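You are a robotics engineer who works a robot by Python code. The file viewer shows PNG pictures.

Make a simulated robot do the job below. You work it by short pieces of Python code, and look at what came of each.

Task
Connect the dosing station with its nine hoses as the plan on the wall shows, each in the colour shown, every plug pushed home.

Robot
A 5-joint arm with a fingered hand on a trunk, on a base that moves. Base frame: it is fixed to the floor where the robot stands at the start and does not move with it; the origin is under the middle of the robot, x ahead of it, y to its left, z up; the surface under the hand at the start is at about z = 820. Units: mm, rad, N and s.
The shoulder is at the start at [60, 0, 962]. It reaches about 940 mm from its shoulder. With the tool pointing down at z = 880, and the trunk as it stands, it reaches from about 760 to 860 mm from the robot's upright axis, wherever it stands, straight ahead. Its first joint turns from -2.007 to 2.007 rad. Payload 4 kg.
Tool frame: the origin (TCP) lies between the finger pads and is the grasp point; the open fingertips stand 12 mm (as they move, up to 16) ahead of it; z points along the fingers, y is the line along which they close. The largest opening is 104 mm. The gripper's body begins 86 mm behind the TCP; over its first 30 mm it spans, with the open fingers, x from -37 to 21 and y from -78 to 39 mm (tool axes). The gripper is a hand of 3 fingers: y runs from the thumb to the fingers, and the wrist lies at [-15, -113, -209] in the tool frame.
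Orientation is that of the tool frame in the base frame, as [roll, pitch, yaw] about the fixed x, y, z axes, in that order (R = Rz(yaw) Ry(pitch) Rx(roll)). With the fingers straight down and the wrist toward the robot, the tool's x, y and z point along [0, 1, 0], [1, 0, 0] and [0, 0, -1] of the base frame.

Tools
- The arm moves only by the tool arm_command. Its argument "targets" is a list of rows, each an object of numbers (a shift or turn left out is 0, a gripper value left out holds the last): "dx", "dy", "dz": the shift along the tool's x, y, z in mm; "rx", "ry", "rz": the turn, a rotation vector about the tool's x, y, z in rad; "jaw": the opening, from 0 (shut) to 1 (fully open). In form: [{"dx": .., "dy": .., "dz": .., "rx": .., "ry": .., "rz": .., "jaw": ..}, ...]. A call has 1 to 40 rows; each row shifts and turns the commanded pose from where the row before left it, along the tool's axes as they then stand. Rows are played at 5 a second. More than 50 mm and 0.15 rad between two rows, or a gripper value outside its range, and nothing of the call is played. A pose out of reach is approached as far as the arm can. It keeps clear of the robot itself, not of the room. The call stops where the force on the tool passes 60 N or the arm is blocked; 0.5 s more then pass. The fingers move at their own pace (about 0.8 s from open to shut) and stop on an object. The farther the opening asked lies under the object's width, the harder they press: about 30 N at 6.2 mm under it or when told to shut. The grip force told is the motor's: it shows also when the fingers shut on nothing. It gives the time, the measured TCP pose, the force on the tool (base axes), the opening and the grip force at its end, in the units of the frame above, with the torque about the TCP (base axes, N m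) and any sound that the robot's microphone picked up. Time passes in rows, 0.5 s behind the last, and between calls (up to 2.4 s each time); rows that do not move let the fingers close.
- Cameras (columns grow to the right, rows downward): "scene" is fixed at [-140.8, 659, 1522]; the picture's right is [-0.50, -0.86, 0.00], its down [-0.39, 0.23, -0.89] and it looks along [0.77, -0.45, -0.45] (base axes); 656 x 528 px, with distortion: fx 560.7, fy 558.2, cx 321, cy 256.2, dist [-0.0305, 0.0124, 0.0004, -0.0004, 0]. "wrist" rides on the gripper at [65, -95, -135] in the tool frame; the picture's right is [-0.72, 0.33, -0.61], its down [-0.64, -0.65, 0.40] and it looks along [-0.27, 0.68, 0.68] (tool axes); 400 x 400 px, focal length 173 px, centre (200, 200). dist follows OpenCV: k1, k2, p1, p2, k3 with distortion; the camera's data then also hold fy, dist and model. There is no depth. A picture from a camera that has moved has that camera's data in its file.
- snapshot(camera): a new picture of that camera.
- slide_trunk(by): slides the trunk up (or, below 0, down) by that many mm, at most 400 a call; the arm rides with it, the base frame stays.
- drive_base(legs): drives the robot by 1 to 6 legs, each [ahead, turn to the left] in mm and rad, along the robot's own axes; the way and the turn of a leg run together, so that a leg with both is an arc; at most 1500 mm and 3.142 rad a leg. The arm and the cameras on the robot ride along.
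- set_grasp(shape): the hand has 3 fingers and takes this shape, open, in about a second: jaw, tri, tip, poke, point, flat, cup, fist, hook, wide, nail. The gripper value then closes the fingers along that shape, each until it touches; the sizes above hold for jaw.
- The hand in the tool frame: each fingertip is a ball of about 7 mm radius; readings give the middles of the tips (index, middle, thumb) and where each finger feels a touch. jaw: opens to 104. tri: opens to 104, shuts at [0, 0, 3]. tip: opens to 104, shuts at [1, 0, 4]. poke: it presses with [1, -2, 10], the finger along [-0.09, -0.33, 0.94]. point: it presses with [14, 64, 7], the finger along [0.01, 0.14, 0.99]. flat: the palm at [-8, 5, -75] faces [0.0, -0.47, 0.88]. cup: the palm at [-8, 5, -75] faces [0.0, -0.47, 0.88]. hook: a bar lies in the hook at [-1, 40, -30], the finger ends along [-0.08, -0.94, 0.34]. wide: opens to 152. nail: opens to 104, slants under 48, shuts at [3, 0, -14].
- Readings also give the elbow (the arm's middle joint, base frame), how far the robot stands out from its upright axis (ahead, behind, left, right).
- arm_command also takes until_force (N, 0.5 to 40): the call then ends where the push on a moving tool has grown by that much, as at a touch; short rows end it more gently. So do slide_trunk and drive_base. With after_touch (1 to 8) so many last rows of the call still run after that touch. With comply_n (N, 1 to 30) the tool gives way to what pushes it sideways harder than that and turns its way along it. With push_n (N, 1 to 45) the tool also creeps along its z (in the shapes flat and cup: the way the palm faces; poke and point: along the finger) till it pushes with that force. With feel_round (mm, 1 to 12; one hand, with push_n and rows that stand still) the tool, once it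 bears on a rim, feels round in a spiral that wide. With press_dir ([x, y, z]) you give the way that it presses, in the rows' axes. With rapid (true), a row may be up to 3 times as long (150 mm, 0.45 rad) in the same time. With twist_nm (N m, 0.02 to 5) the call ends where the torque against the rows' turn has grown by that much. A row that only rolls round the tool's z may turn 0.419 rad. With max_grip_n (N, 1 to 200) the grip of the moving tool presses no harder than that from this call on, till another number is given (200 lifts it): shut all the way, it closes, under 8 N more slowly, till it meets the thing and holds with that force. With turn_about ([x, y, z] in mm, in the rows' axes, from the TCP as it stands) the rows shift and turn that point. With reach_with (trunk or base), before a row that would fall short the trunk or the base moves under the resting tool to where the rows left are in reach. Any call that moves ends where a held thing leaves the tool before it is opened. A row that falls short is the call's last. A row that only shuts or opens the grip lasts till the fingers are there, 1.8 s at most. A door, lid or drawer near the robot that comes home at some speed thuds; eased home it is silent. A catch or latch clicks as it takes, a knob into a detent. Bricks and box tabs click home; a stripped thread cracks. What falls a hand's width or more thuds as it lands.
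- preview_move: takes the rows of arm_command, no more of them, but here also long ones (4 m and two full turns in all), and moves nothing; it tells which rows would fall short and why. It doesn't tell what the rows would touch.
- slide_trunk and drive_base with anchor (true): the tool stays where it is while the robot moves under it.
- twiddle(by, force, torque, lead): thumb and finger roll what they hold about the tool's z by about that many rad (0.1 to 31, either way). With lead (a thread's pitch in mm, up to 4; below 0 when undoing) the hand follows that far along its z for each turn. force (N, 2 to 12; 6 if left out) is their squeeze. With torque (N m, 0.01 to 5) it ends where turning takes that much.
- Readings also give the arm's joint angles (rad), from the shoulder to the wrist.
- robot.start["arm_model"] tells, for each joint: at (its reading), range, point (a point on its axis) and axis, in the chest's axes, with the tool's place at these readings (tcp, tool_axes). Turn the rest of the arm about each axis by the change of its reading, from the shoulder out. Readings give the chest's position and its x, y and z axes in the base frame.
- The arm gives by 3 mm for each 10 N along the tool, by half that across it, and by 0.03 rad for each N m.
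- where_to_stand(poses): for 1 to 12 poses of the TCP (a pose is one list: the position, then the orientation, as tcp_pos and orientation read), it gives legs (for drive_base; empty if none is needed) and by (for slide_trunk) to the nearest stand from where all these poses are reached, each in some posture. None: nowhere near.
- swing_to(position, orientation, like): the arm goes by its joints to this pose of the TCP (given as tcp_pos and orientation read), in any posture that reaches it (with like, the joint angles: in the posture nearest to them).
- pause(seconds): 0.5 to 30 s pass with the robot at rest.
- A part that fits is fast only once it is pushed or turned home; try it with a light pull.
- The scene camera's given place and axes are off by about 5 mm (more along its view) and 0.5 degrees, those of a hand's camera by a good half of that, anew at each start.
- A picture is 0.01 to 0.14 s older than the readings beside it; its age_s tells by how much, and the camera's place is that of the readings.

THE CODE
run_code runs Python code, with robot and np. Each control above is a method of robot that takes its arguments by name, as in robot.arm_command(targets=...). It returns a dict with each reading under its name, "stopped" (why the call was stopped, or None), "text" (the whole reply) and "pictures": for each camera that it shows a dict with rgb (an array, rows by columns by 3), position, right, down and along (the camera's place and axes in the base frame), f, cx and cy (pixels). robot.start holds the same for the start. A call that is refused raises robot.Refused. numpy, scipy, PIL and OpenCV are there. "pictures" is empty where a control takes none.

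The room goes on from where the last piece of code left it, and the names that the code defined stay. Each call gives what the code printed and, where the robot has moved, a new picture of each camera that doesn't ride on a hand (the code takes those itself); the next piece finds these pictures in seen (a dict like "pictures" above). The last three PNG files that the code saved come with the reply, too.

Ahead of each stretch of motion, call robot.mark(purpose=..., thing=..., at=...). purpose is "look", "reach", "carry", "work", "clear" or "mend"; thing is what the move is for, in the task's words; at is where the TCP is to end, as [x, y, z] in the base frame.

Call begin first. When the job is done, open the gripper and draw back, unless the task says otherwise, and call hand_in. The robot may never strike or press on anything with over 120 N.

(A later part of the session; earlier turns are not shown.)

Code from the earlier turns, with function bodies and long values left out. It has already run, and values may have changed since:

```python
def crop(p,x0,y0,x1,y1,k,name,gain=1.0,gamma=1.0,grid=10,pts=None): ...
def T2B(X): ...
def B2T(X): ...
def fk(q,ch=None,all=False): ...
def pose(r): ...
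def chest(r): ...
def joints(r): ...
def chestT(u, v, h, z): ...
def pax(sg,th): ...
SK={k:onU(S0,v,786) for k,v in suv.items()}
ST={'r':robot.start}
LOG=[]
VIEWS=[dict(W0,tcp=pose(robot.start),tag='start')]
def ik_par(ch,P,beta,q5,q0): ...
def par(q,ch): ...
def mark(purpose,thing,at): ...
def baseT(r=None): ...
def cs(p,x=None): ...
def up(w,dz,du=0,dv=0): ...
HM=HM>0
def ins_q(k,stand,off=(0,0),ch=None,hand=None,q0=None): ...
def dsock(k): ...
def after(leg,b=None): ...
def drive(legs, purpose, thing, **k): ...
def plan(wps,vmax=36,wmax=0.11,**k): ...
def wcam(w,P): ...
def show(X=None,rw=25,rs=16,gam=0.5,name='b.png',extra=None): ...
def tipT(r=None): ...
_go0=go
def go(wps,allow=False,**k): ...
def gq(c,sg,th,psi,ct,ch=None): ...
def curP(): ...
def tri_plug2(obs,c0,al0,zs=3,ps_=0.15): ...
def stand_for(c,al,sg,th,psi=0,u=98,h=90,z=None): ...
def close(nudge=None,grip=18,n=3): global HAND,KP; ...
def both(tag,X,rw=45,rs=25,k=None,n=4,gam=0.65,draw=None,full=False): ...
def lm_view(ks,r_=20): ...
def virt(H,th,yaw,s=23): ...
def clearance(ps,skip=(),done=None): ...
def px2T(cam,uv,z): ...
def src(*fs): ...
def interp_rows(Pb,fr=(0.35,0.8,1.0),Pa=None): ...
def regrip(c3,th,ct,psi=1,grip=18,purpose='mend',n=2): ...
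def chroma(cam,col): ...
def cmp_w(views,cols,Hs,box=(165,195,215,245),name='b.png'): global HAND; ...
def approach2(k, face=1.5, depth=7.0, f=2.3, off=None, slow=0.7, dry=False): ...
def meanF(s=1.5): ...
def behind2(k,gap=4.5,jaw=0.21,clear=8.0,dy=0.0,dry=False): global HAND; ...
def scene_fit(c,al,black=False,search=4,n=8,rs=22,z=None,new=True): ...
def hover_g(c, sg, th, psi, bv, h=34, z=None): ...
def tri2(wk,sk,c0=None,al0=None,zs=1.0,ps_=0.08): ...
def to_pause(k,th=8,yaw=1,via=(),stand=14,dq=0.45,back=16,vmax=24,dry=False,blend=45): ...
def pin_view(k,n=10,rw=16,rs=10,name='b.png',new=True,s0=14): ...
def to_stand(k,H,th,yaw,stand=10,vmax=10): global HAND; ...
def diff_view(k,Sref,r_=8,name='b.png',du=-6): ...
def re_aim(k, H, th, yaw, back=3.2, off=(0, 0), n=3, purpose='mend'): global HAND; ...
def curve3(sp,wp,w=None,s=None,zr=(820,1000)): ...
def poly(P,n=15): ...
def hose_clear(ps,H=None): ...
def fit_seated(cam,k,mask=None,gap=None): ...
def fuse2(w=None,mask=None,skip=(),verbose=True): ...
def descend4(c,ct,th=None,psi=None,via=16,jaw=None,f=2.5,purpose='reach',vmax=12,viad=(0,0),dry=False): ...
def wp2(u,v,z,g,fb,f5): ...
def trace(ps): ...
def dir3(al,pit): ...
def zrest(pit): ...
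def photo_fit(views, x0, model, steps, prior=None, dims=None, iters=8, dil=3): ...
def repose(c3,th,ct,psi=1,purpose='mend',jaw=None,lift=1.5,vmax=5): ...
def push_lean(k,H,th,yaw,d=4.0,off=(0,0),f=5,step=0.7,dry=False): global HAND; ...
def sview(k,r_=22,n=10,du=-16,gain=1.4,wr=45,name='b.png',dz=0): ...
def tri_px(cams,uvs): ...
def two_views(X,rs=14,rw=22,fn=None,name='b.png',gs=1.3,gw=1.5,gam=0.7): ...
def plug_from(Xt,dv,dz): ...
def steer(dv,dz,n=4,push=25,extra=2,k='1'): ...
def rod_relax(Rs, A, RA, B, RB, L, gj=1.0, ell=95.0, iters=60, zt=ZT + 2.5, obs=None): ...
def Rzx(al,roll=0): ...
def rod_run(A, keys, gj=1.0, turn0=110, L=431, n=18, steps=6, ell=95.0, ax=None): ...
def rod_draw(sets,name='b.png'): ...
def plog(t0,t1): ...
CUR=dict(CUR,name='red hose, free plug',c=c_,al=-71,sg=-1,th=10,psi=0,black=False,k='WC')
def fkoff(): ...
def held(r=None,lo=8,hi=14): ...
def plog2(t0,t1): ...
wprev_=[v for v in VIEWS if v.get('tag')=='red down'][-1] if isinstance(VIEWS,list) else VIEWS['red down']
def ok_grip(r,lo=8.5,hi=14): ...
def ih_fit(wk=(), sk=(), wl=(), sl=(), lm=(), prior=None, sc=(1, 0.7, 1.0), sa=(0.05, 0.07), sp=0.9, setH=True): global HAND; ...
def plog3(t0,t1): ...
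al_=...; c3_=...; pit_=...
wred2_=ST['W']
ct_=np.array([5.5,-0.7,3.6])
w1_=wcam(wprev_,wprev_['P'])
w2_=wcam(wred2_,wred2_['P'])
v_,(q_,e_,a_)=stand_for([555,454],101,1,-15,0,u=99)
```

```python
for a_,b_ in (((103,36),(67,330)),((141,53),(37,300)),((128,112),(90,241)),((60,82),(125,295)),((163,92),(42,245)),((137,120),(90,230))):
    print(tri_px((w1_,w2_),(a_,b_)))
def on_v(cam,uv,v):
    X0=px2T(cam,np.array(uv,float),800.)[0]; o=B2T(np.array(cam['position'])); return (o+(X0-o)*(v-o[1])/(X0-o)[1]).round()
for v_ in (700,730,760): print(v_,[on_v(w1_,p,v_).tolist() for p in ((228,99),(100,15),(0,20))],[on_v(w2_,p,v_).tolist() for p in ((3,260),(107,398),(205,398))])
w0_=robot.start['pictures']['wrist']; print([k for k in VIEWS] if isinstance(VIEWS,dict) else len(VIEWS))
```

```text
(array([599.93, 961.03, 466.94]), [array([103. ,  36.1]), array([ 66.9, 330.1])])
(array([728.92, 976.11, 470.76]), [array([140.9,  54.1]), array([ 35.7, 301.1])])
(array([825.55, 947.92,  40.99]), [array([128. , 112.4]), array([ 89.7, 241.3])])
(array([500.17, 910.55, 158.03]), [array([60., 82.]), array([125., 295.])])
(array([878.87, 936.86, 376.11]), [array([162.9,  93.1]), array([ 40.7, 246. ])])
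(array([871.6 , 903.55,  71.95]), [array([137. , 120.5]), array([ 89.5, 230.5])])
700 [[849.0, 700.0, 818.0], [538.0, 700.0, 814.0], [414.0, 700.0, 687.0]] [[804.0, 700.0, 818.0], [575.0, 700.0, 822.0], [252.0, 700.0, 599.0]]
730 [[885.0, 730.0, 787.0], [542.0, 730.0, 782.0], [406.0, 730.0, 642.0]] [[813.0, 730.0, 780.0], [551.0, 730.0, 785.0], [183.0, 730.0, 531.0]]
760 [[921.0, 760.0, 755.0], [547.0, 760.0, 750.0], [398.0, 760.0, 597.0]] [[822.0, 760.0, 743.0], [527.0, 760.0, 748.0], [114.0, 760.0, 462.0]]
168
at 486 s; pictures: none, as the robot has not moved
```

```python
def hover_g2(c3,sg,th,psi,ct,bv,h=32):
    b=baseT(); ch1=chestT(*after([bv-b[1],0],b)[:3],b[3]); q,e,al=gq(np.array(c3,float),sg,th,psi,np.array(ct,float),ch1); assert e<0.05
    zt=B2T(fk(q,ch1)[1][:,2]); g=up(par(q,ch1),h,-0.5*h*zt[0],-0.5*h*zt[1]); q,e=ik_par(ch1,g[:3],g[3],g[4],q); assert e<0.05; print('hand yaw',round(al,1),'q',q.round(2)); return par(q,chest(ST['r']))
ct_=np.array([5.5,-0.7,3.9]); bv_=462
g_=hover_g2(c3_,1,-15.5,0,ct_,bv_); gh_=up(g_,85)
qs_,ps_=plan([wp2(640,400,955,gh_,0.4,0.4),gh_],vmax=34,blend=50,ease=3); print(len(qs_),clearance(ps_))
mark('mend','red hose, free plug',T2B(c3_))
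r_=go([wp2(640,400,955,gh_,0.4,0.4),gh_],jaw=0.23,vmax=34,blend=50,ease=3)
drive([[bv_-baseT()[1],0]],'mend','red hose, free plug')
g_=hover_g2(c3_,1,-15.5,0,ct_,baseT()[1]); mark('mend','red hose, free plug',g_[:3]); r_=go([g_],vmax=26,ease=2.5)
both('hover',T2B(c3_),n=8,rw=26,rs=20); fuse2(mask=HM); print(fkoff())
```

```text
hand yaw 100.7 q [ 1.72  0.3   2.32 -0.17 -0.43]
22 {'plug KITCHEN': (10.9, 5)}
22 rows max 17.5 0.093 every row is in reach
t 490.9 stop None tcpT [557.68 214.51 954.5 ] F_T [-0.24  0.44  0.3 ] Tq [-0.   -0.02 -0.02] w 22.8 gf 0.1 tips [[6.5, 18.9, 4.6], [-10.4, 18.4, 3.9], [-0.3, -19.3, 2.9]] q [ 1.72  0.09  2.27  0.09 -0.44] base [ 99.39 226.97] 90.3 cz 1049.9 {"joints allow a turn about the tool's z of": [0.0, 0.0]}
  err [ 0.23 -0.15  0.71] [-3.2 -1.6  3.2]
t 492.7 stop None tcpT [555.36 451.15 955.4 ] F_T [-0.42 -0.74  0.1 ] Tq [ 0.03  0.03 -0.01] w 22.8 gf 0.0 tips [[6.5, 18.9, 4.6], [-10.4, 18.4, 3.9], [-0.3, -19.3, 2.9]] q [ 1.73  0.08  2.27  0.09 -0.44] base [ 94.74 459.01] 90.6 cz 1050.6 {}
planned [  96.4   461.99   90.39 1049.9 ] got [  97.45  460.82   90.31 1050.6 ]
hand yaw 100.8 q [ 1.72  0.3   2.33 -0.18 -0.43]
6 rows max 22.9 0.001 every row is in reach
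t 494.2 stop None tcpT [555.37 453.88 868.1 ] F_T [ 0.07 -0.21 -0.2 ] Tq [ 0.03 -0.03  0.01] w 22.8 gf 0.0 tips [[6.5, 18.9, 4.6], [-10.4, 18.4, 3.9], [-0.3, -19.3, 2.9]] q [ 1.72  0.3   2.33 -0.17 -0.43] base [ 94.71 458.81] 90.6 cz 1050.6 {"joints allow a turn about the tool's z of": [0.0, 0.0]}
  err [-0.52 -0.02 -0.87] [-0.6  2.5  3. ]
fuse ['WC', 'C', 'D'] shift [ 0.21 -0.35  0.35] res/sg [ 0.5  0.2 -0.2  0.   0.2 -0.2] vs reading [ 0.26 -0.46  0.61] []
[0.03 0.27 0.11]
at 494 s; pictures: scene, b.png
```

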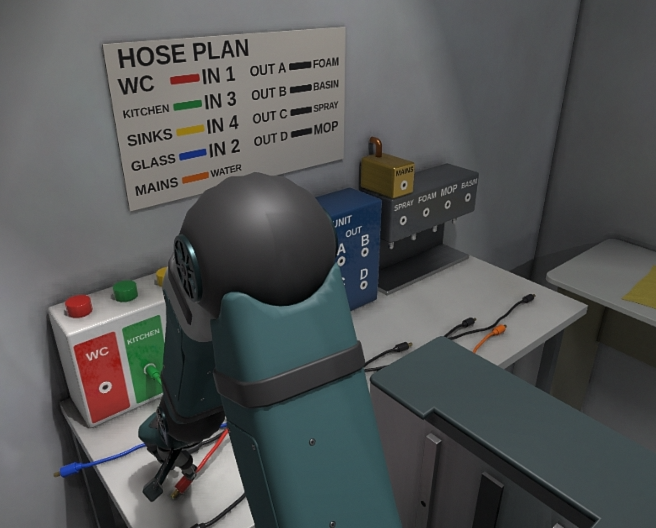

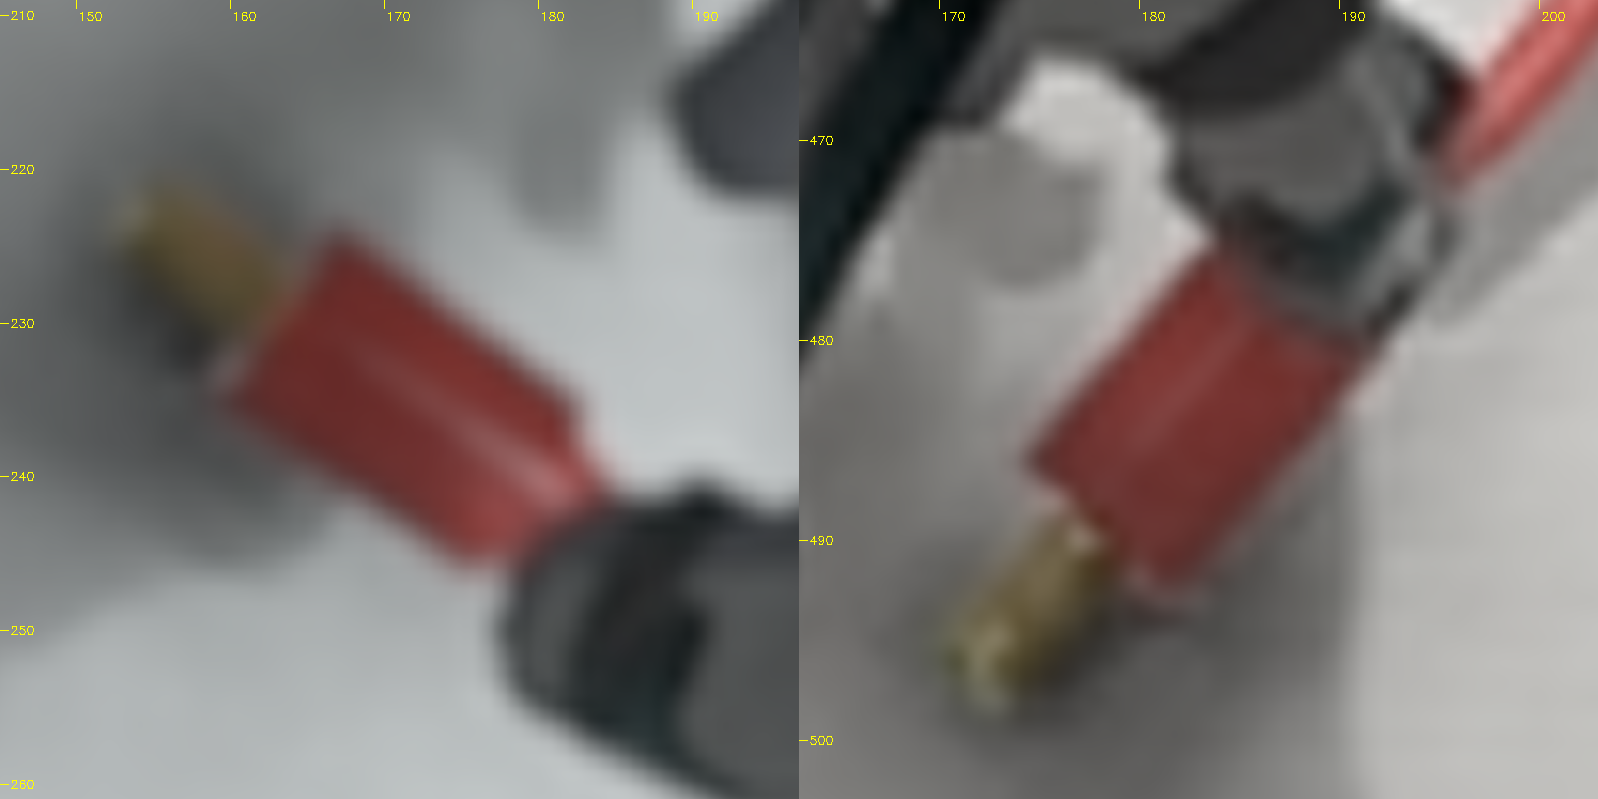

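```python
obs_=[(w2_,[(23,(245.2,303.2),0.9),(11,(251.2,300.3),0.9),(-11,(262,291),0.8)]),
      (wcam(ST['W'],curP()),[(23,(154.3,223.3),0.5),(11,(163.2,229.6),0.3),(-11,(179.2,240.7),0.3)]),
      (cs(ST['S']),[(23,(171.5,496.5),0.6),(11,(177.7,489.5),0.5),(-11,(188.2,477.3),0.5),(-18.5,(192.5,473),0.7)])]
c3_,al_,pit_=tri_plug2(obs_,c3_,al_,zs=20,ps_=2)
CUR.update(c=c3_,al=al_,sg=1,th=4+pit_,psi=0)
r_=descend4(c3_-fkoff(),ct_,th=4+pit_,psi=0,via=14,viad=(0,2),purpose='mend')
def dir3T(al,pit): return T2B([np.cos(np.radians(pit))*np.cos(np.radians(al)),np.cos(np.radians(pit))*np.sin(np.radians(al)),np.sin(np.radians(pit))])
p_,R_=curP(); HAND=dict(c=R_.T@(T2B(c3_)-p_),a=R_.T@dir3T(al_,pit_)); print(HAND); show(rw=28,rs=22)
```

```text
plug [554.79 453.18 832.73] [ 99.91 -22.62] [ 0.7  0.1  0.8 -1.1  1.7  1.1  0.9  0.4  0.2 -0.2 -2.4 -1.5  1.5 -1.2  0.8 -0.8  0.3 -0.5 -1.  -0.   0.2 -0.2]
hand yaw 104.6 to [556.44 449.24 838.07] {}
t 496.2 stop None tcpT [556.79 449.92 837.9 ] F_T [-0.05 -0.3   0.1 ] Tq [-0.02  0.   -0.01] w 22.8 gf 0.2 tips [[6.5, 18.9, 4.6], [-10.4, 18.4, 3.9], [-0.3, -19.3, 2.9]] q [ 1.72  0.39  2.34 -0.3  -0.51] base [ 94.71 458.81] 90.6 cz 1050.6 {"joints allow a turn about the tool's z of": [0.0, 0.0]}
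fuse ['WC', 'C', 'D'] shift [ 0.21 -0.24 -0.2 ] res/sg [ 0.2  0.3  0.3  0.4 -0.7 -0.7] vs reading [-0.17 -0.47  0.01] []
plug in tool [ 5.3  -0.94  3.8 ] want [ 5.5 -0.7  3.9]
{'c': array([ 5.51, -0.84,  3.61]), 'a': array([0.99, 0.07, 0.07])}
at 496 s; pictures: scene, b.png
```

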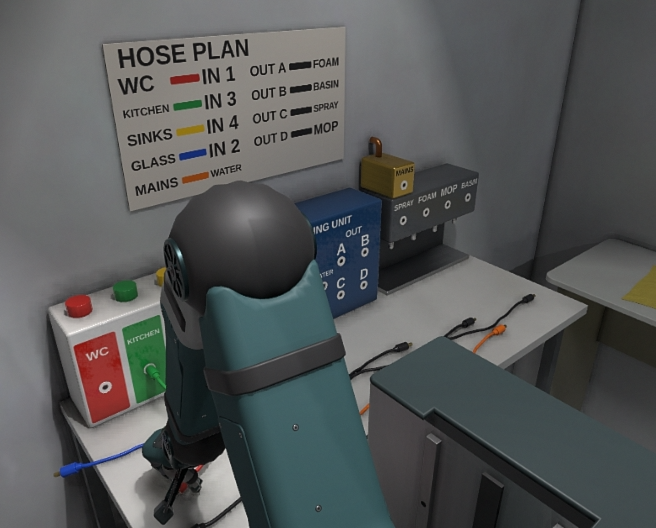

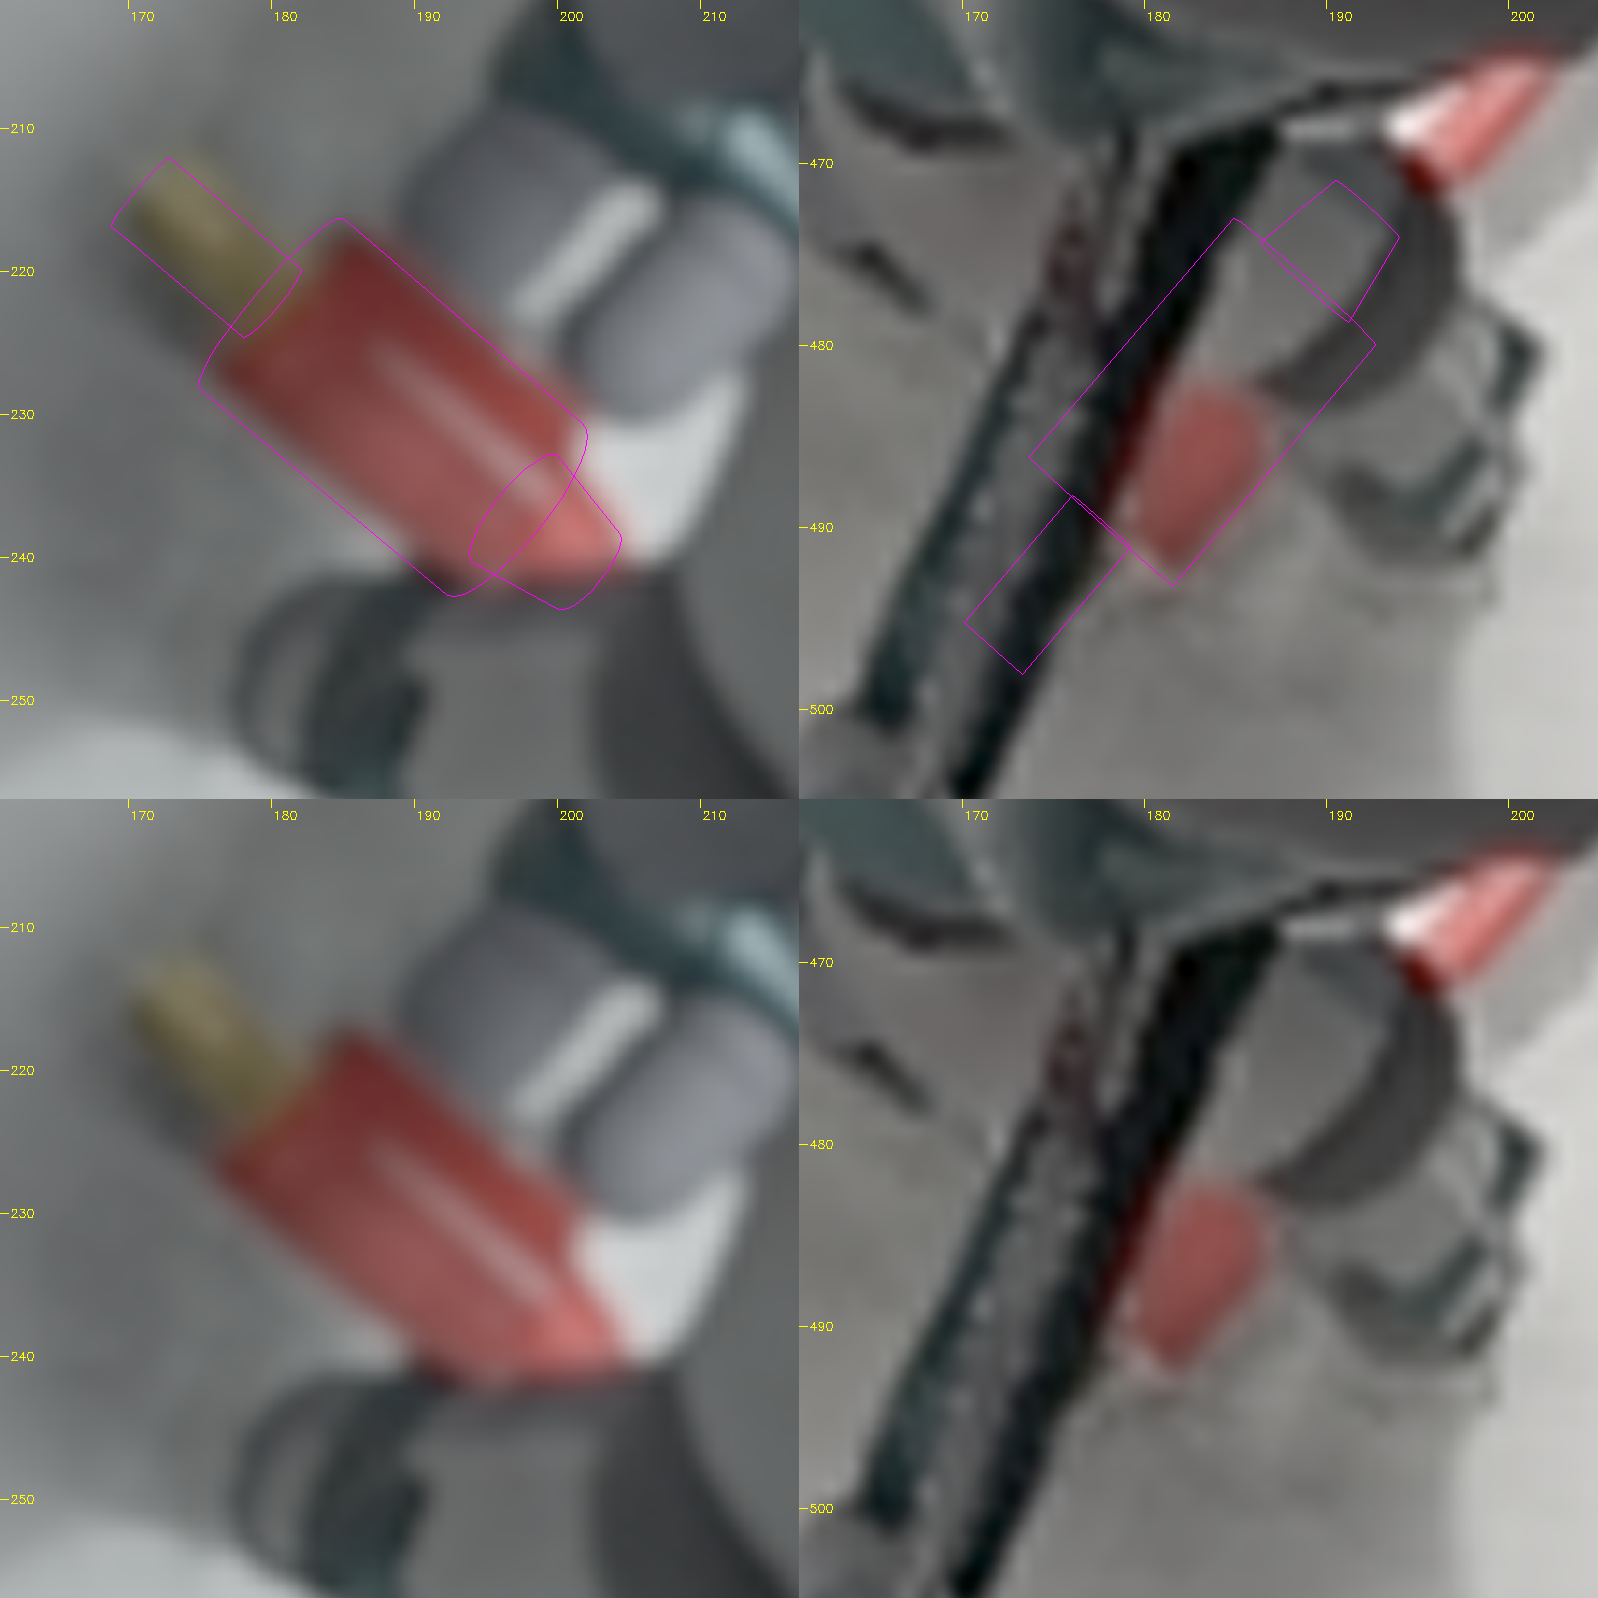

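```python
p_,R_=curP(); nd_=B2T(R_@np.array([-0.6,0,0])); H0_=dict(HAND)
mark('mend',CUR['name'],p_)
r_=close(nudge=nd_,grip=12,n=2); HAND=dict(c=H0_['c']+[0.6,0,0],a=H0_['a'])
def normals(r=None):
    r=r or ST['r']; T=r.get('touch') or [None]*3; print('normals',[None if t is None else (np.array(t)-np.array(f)).round(1).tolist() for t,f in zip(T,r['fingertips'])])
normals()
both('closed',p_+R_@HAND['c'],n=5); fuse2(mask=HM); show(rw=28,rs=22)
```

```text
t 497.7 stop None tcpT [555.98 449.94 836.9 ] F_T [-0.11 -0.69  0.5 ] Tq [ 0.01 -0.    0.  ] w 9.5 gf 8.1 tips [[4.9, 12.3, 3.8], [-9.9, 8.9, 4.4], [-0.1, -14.9, 3.4]] q [ 1.72  0.39  2.34 -0.3  -0.51] base [ 94.71 458.81] 90.6 cz 1050.6 {'mean force': [0.17, -0.15, -0.32], 'touch': [[6.6, 7.4, 2.5], [-9.1, 3.4, 4.0], [0.6, -10.0, 4.8]], "joints allow a turn about the tool's z of": [0.0, 0.0]}
tips T [567.03 456.34 831.75 567.31 441.74 835.93 541.86 445.05 833.69]
normals [[1.7, -4.9, -1.3], [0.8, -5.5, -0.4], [0.7, 4.9, 1.4]]
fuse ['WC', 'C', 'D'] shift [-0.15 -0.51 -0.2 ] res/sg [ 0.3  0.3 -0.1  0.3 -0.5 -0.1] vs reading [ 1.45 -1.09  0.84] []
at 498 s; pictures: scene, b.png
```

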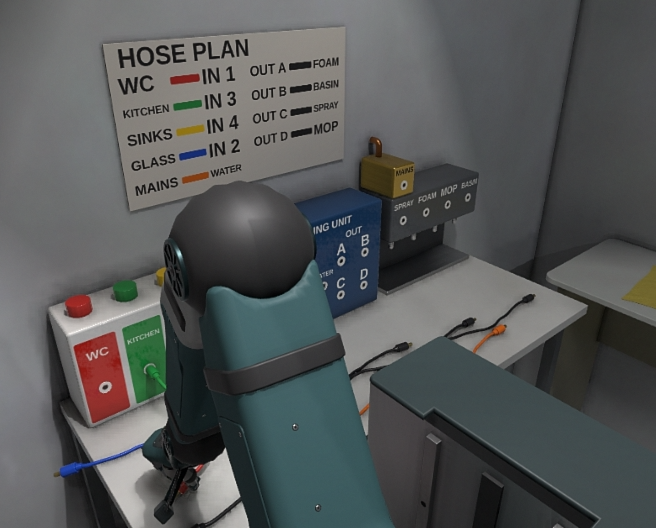

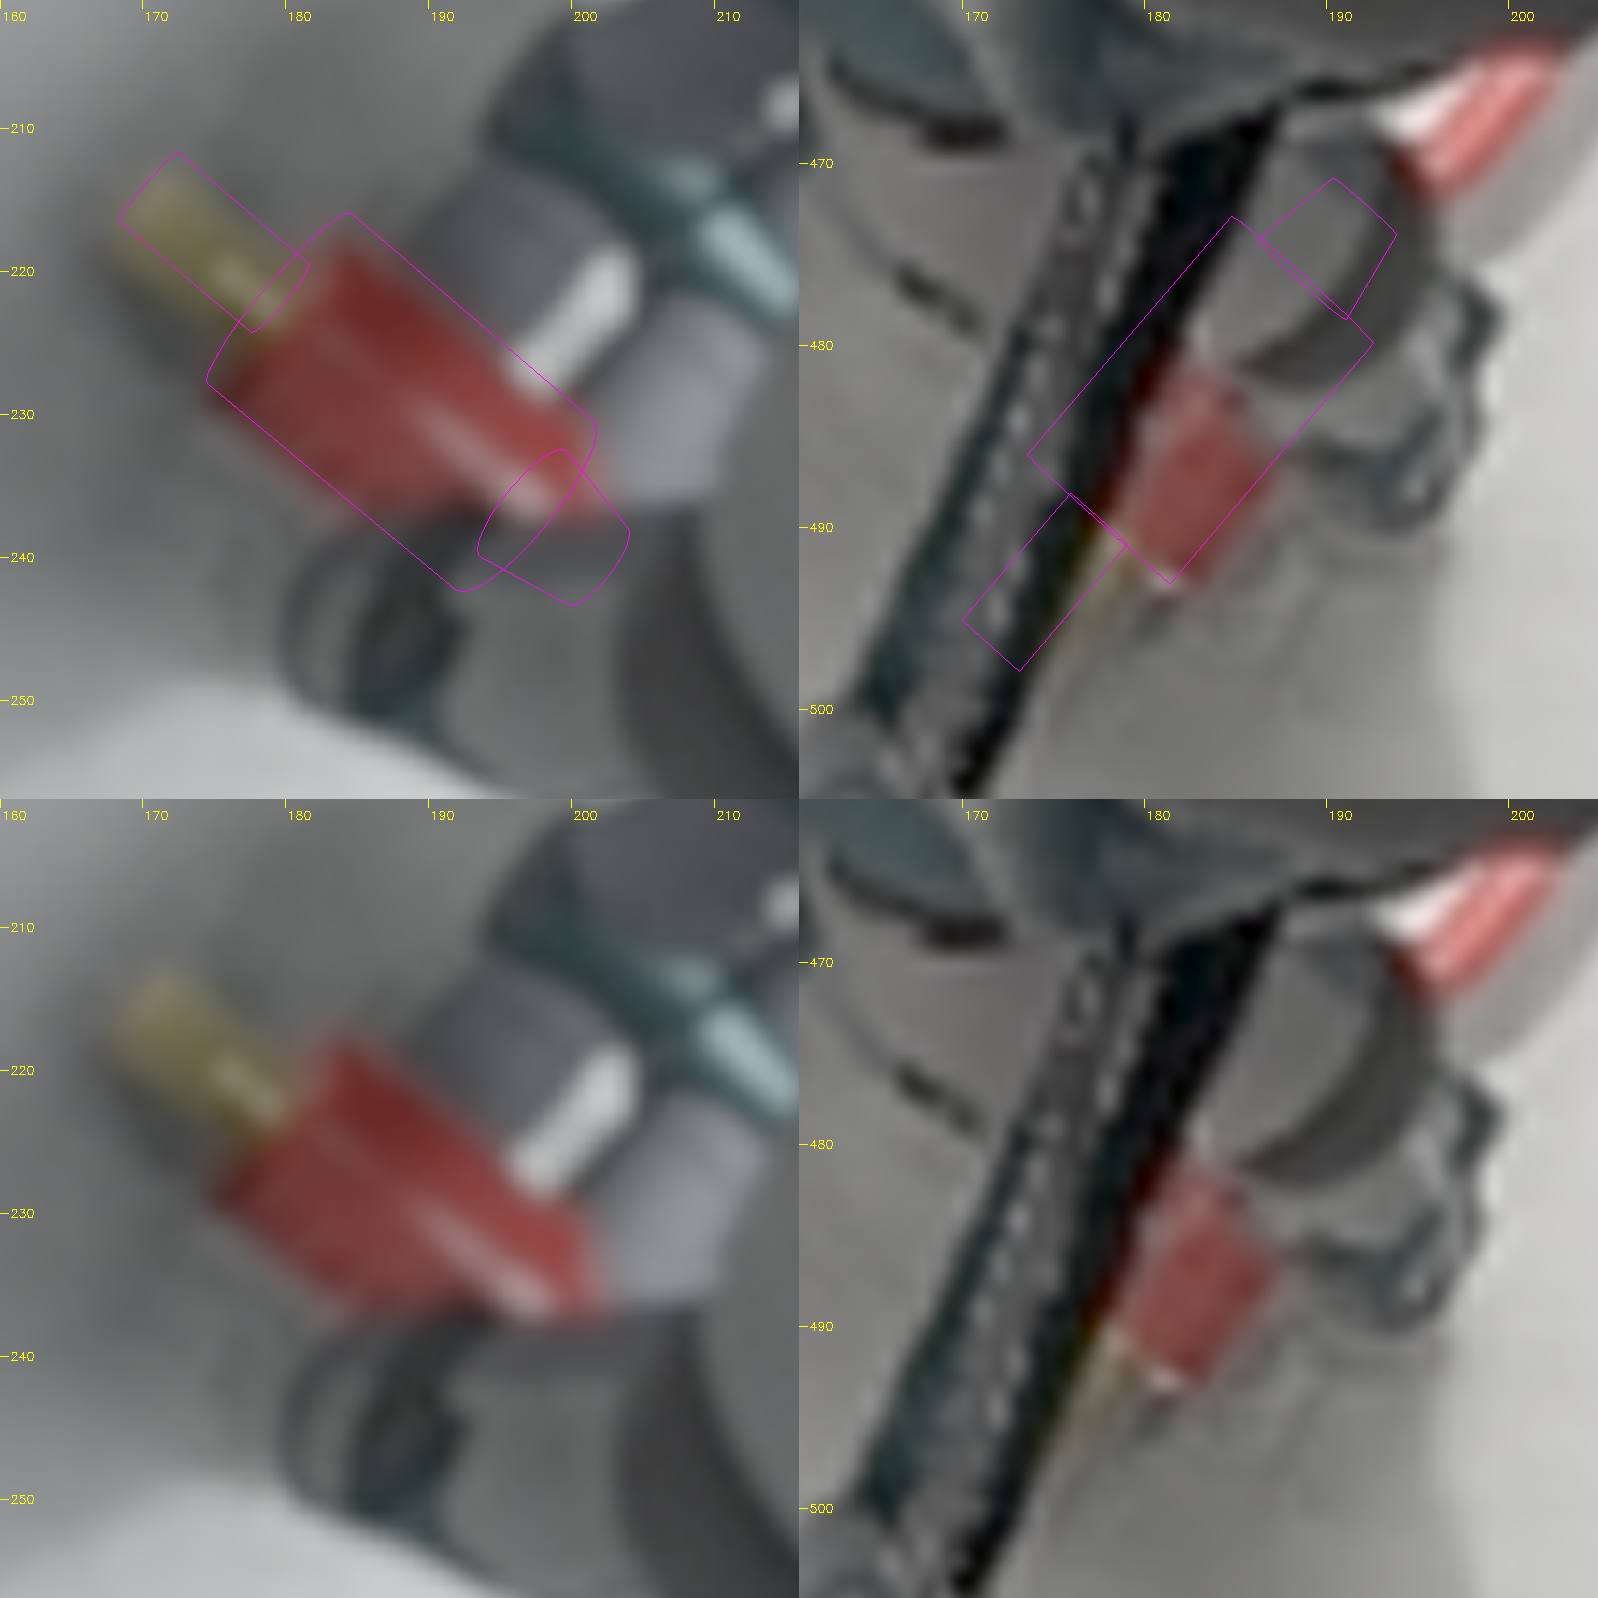

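```python
HAND=dict(c=np.array([6.1,-1.8,3.8]),a=np.array([0.997,0.02,0.07])); HAND['a']/=np.linalg.norm(HAND['a'])
ch_=chest(ST['r']); Hv_=virt(HAND,7,0); gI_=par(ins_q('WC',14,hand=Hv_),ch_); g0_=par(joints(ST['r']),ch_); print(gI_[3:],g0_[3:])
wp_=[up(g0_,30,3,-2),wp2(620,465,905,gI_,0.55,0.5)]
qs_,ps_=plan(wp_,vmax=20,blend=25,ease=2.5); print(len(qs_),clearance(ps_)); trace(ps_[::3])
mark('carry','red hose, free plug to WC',gI_[:3]); r_=go(wp_,vmax=20,blend=25,ease=2.5); normals()
p_,R_=pose(ST['r']); both('carry',p_+R_@HAND['c'],n=5); fuse2(mask=HM); show(rw=28,rs=22)
```

```text
[3.04 1.53] [ 2.43 -0.51]
13 {}
[[558, 449, 844, 103, -23], [573, 451, 875, 94, -15], [591, 456, 887, 80, -4], [609, 462, 898, 64, 3], [620, 465, 905, 53, 6]]
13 rows max 14.2 0.111 every row is in reach
t 500.7 stop None tcpT [620.58 466.55 904.9 ] F_T [ 0.12 -0.52  0.  ] Tq [-0.01 -0.03  0.  ] w 8.3 gf 8.7 tips [[4.9, 12.3, 3.8], [-12.2, 9.8, 3.9], [-0.1, -14.9, 3.4]] q [1.74 0.42 1.89 0.46 0.51] base [ 94.71 458.81] 90.6 cz 1050.6 {'touch': [[5.8, 6.2, 3.8], [-10.5, 4.5, 3.6], [0.0, -10.2, 4.9]], "joints allow a turn about the tool's z of": [0.0, 0.0]}
  err [ 0.58  1.55 -0.1 ] [-1.5 -2.7  0.7]
normals [[0.9, -6.1, 0.0], [1.7, -5.3, -0.3], [0.1, 4.7, 1.5]]
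fuse ['WC', 'C', 'GLASS', 'KITCHEN', '3', 'SINKS', '4'] shift [-0.58 -0.69 -0.11] res/sg [ 0.   0.1  0.2  0.   0.3  0.6  0.   0.7  0.1  0.2  0.8 -1.4 -1.5  0.2] vs reading [-1.07 -1.2   0.09] [('GLASS', [3.0, 1.6], 9.2), ('KITCHEN', [1.6, 1.3], 7.6), ('3', [3.4, 1.5], 5.1), ('SINKS', [1.1, -0.5], 14.2), ('4', [2.3, 2.0], 6.4)]
at 501 s; pictures: scene, b.png
```

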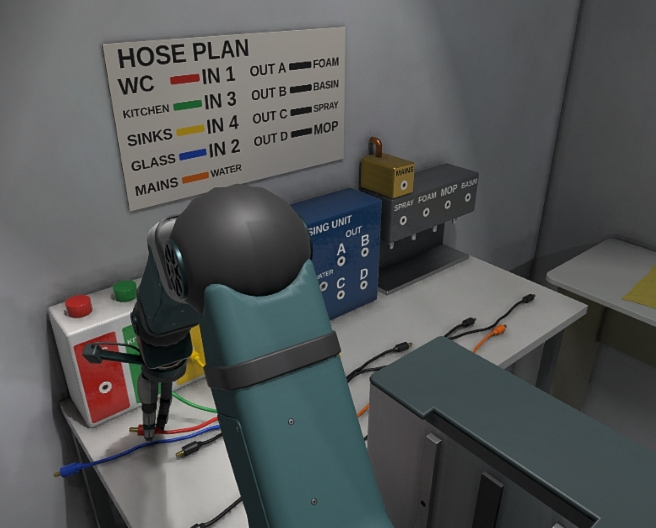

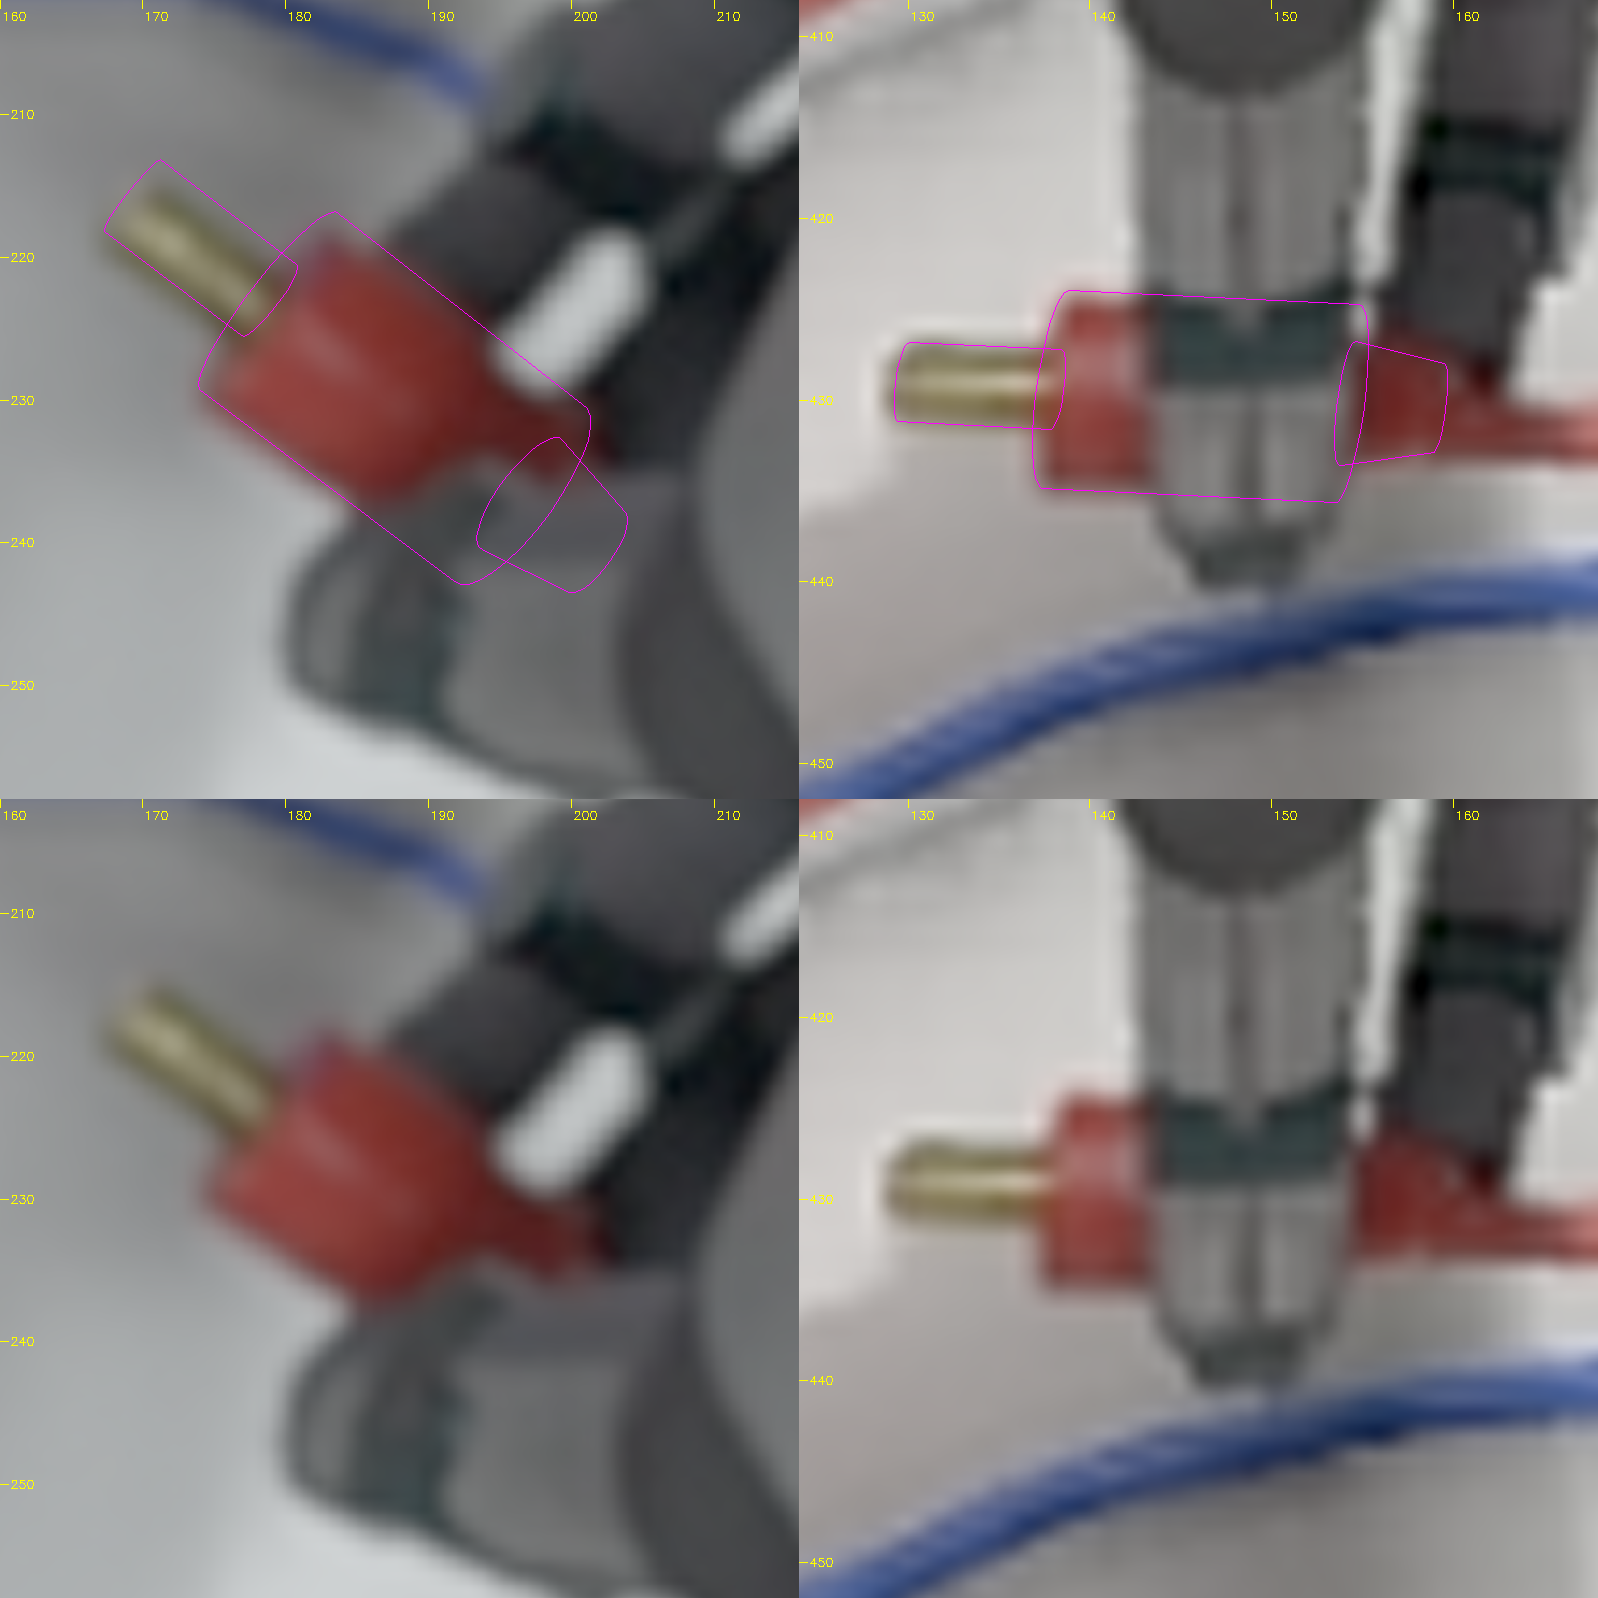

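```python
HI=ih_fit([(23,(168.8,217.2),0.4),(11,(178.6,224.3),0.4)],[(23,(128.8,429.0),0.4),(11,(137.6,429.6),0.4)],sl=[((157,430.3),0.5)],prior=HAND,sc=(1,0.6,1.0),sa=(0.06,0.08),sp=0.6)
Hv_=virt(HI,7,-1); ch_=chest(ST['r']); gI_=par(ins_q('WC',12,hand=Hv_),ch_); print(B2T(gI_[:3]),gI_[3:],clearance([fk(ins_q('WC',-14,hand=Hv_),ch_)]))
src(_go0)
```

```text
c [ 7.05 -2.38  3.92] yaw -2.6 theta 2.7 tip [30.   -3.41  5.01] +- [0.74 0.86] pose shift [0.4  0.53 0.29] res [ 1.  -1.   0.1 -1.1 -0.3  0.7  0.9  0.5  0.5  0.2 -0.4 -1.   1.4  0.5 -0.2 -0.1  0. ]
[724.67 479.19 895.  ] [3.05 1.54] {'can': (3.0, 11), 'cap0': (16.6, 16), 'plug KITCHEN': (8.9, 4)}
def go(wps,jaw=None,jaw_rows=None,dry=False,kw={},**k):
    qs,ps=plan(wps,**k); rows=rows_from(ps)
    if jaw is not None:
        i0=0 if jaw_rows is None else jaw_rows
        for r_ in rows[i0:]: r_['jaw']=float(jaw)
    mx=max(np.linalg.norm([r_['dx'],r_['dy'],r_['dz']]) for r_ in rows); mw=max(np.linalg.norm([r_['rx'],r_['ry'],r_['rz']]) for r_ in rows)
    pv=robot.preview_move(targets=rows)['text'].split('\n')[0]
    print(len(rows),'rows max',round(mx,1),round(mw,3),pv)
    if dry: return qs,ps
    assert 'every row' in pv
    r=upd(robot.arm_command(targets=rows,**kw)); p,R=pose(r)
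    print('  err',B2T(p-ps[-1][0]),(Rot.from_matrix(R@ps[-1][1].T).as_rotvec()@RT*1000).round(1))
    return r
at 501 s; pictures: none, as the robot has not moved
```

```python
wp_=[wp2(680,476,902,gI_,0.7,0.65),gI_]
mark('carry','red hose, free plug to WC',gI_[:3]); r_=go(wp_,vmax=18,blend=30,ease=2.5,kw=dict(max_grip_n=14)); normals()
both('pre WC',T2B(SK['WC']),n=8); fuse2(); p_,R_=curP(); print(tipT()[0]-SK['WC'],tipT()[1]); show(p_+R_@(HAND['c']+14*HAND['a']),rw=28,rs=22,gam=0.55,extra=dsock('WC'))
```

```text
12 rows max 13.3 0.107 every row is in reach
t 503.5 stop None tcpT [726.5  478.79 894.9 ] F_T [0.09 0.59 0.3 ] Tq [-0.03  0.02  0.03] w 7.1 gf 10.4 tips [[4.9, 12.3, 3.8], [-10.7, 9.2, 4.2], [-0.1, -14.9, 3.4]] q [1.7  0.78 1.29 0.99 1.54] base [ 94.71 458.81] 90.6 cz 1050.6 {'touch': [[5.0, 7.2, 4.3], [-9.9, 3.9, 2.5], [-0.4, -10.3, 4.1]], "joints allow a turn about the tool's z of": [0.175, -0.175]}
  err [ 1.83 -0.4  -0.1 ] [0.5 0.4 1.4]
normals [[0.1, -5.1, 0.5], [0.8, -5.3, -1.7], [-0.3, 4.6, 0.7]]
fuse [] shift [0. 0. 0.] res/sg [] vs reading [-0.88 -0.34 -0.16] []
[-11.06  -0.75  -0.04] [-1.63  4.34]
at 503 s; pictures: scene, b.png
```

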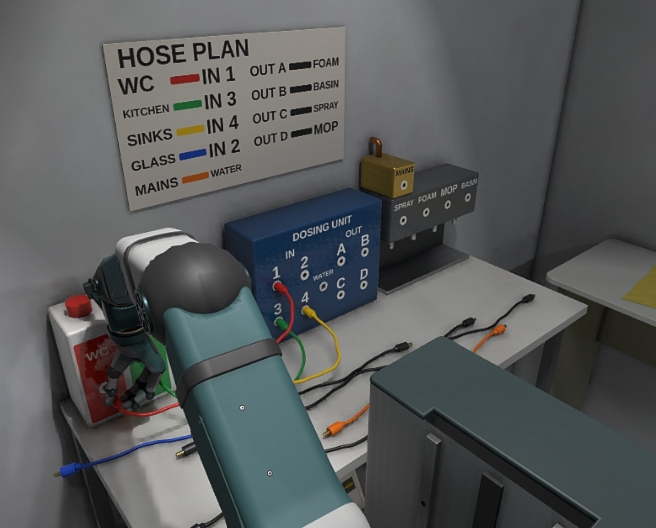

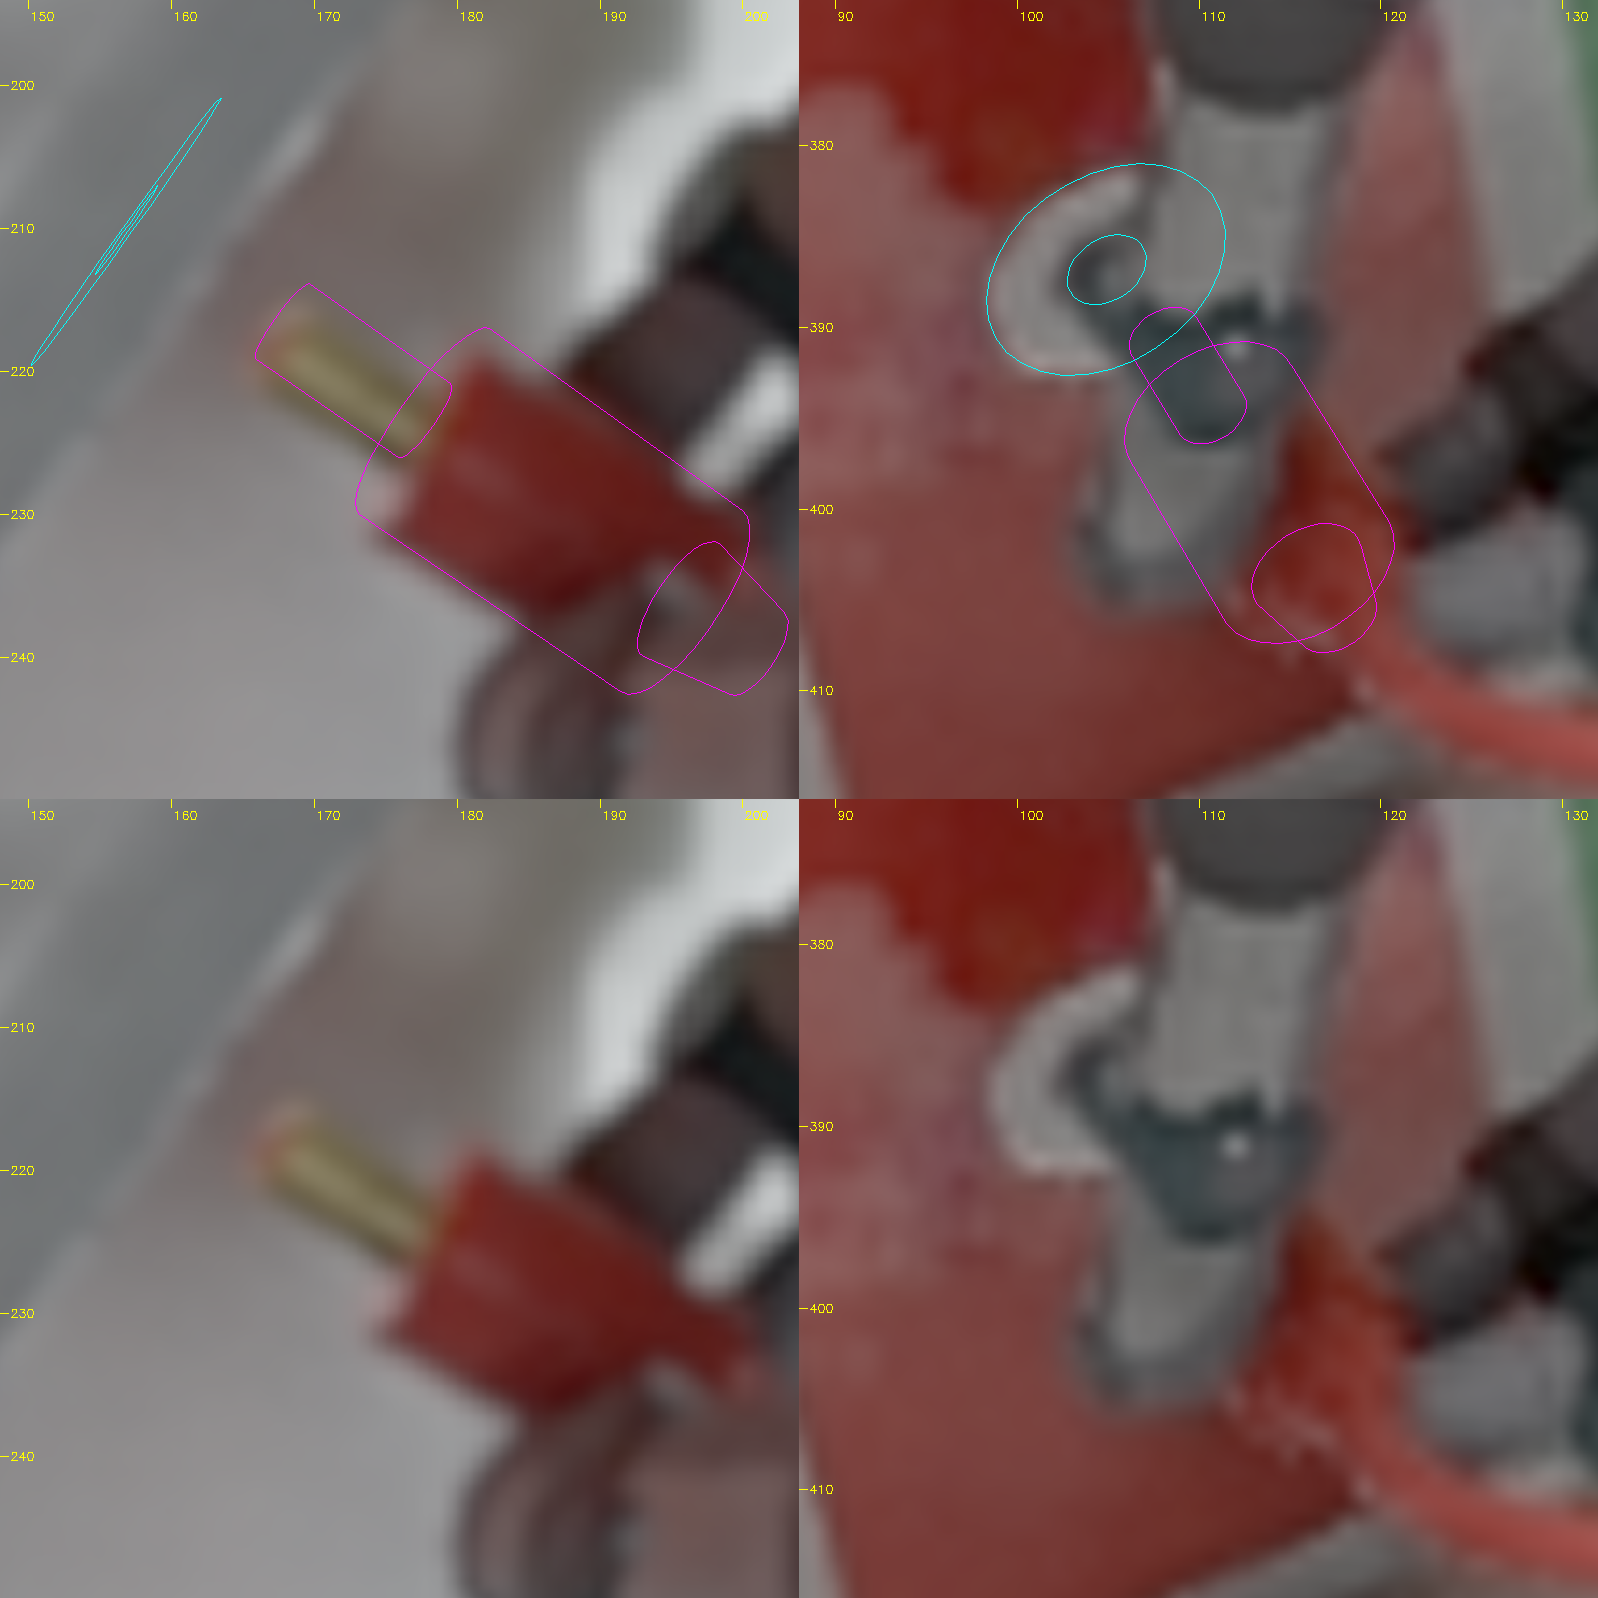

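```python
HI=ih_fit([(23,(167.6,218.7),0.35),(11,(177.9,225.3),0.35)],[],sl=[((118,406),0.7)],prior=HI,sc=(0.8,0.5,0.5),sa=(0.07,0.035),sp=0.5)
HAND=virt(HI,7,-3)
t_=approach2('WC',face=3,depth=8.5,off=(0,0),f=2.6); normals()
```

```text
c [ 7.09 -2.83  4.17] yaw -6.1 theta 3.8 tip [29.91 -5.29  5.67] +- [0.66 0.85] pose shift [ 0. -0.  0.] res [ 0.  -0.9  0.5 -0.9  0.5  0.  -0.   0.   0.8  0.6 -0.4 -1.2  0. ]
side corr [-1.24 -0.32] turn [1.26 1.17]
14 rows, slow from 5 {'can': (7.7, 11), 'cap0': (16.7, 16), 'plug KITCHEN': (7.0, 4)}
t 506.3 stop stopped in row 12: the force on the tool changed by as much as was asked; the commanded pose now lies on the row's line, as far along as the tool got tcpT [740.37 478.16 894.4 ] F_T [-1.57  0.34 -0.7 ] Tq [0.01 0.02 0.02] w 7.1 gf 11.9 tips [[5.9, 11.1, 4.2], [-11.7, 9.3, 3.3], [-1.1, -15.2, 2.8]] q [1.7  0.84 1.18 1.06 1.57] base [ 94.71 458.81] 90.6 cz 1050.6 {'touch': [[5.7, 7.2, 3.8], [-9.5, 4.4, 2.3], [-1.0, -10.3, 3.9]], "joints allow a turn about the tool's z of": [0.175, -0.175], 'stopped in row 12': "the force on the tool changed by as much as was asked; the commanded pose now lies on the row's line, as far along as the tool got"}
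tip-socket [ 3.85  0.24 -0.59]
normals [[-0.2, -3.9, -0.4], [2.2, -4.9, -1.0], [0.1, 4.9, 1.1]]
at 506 s; pictures: scene
```

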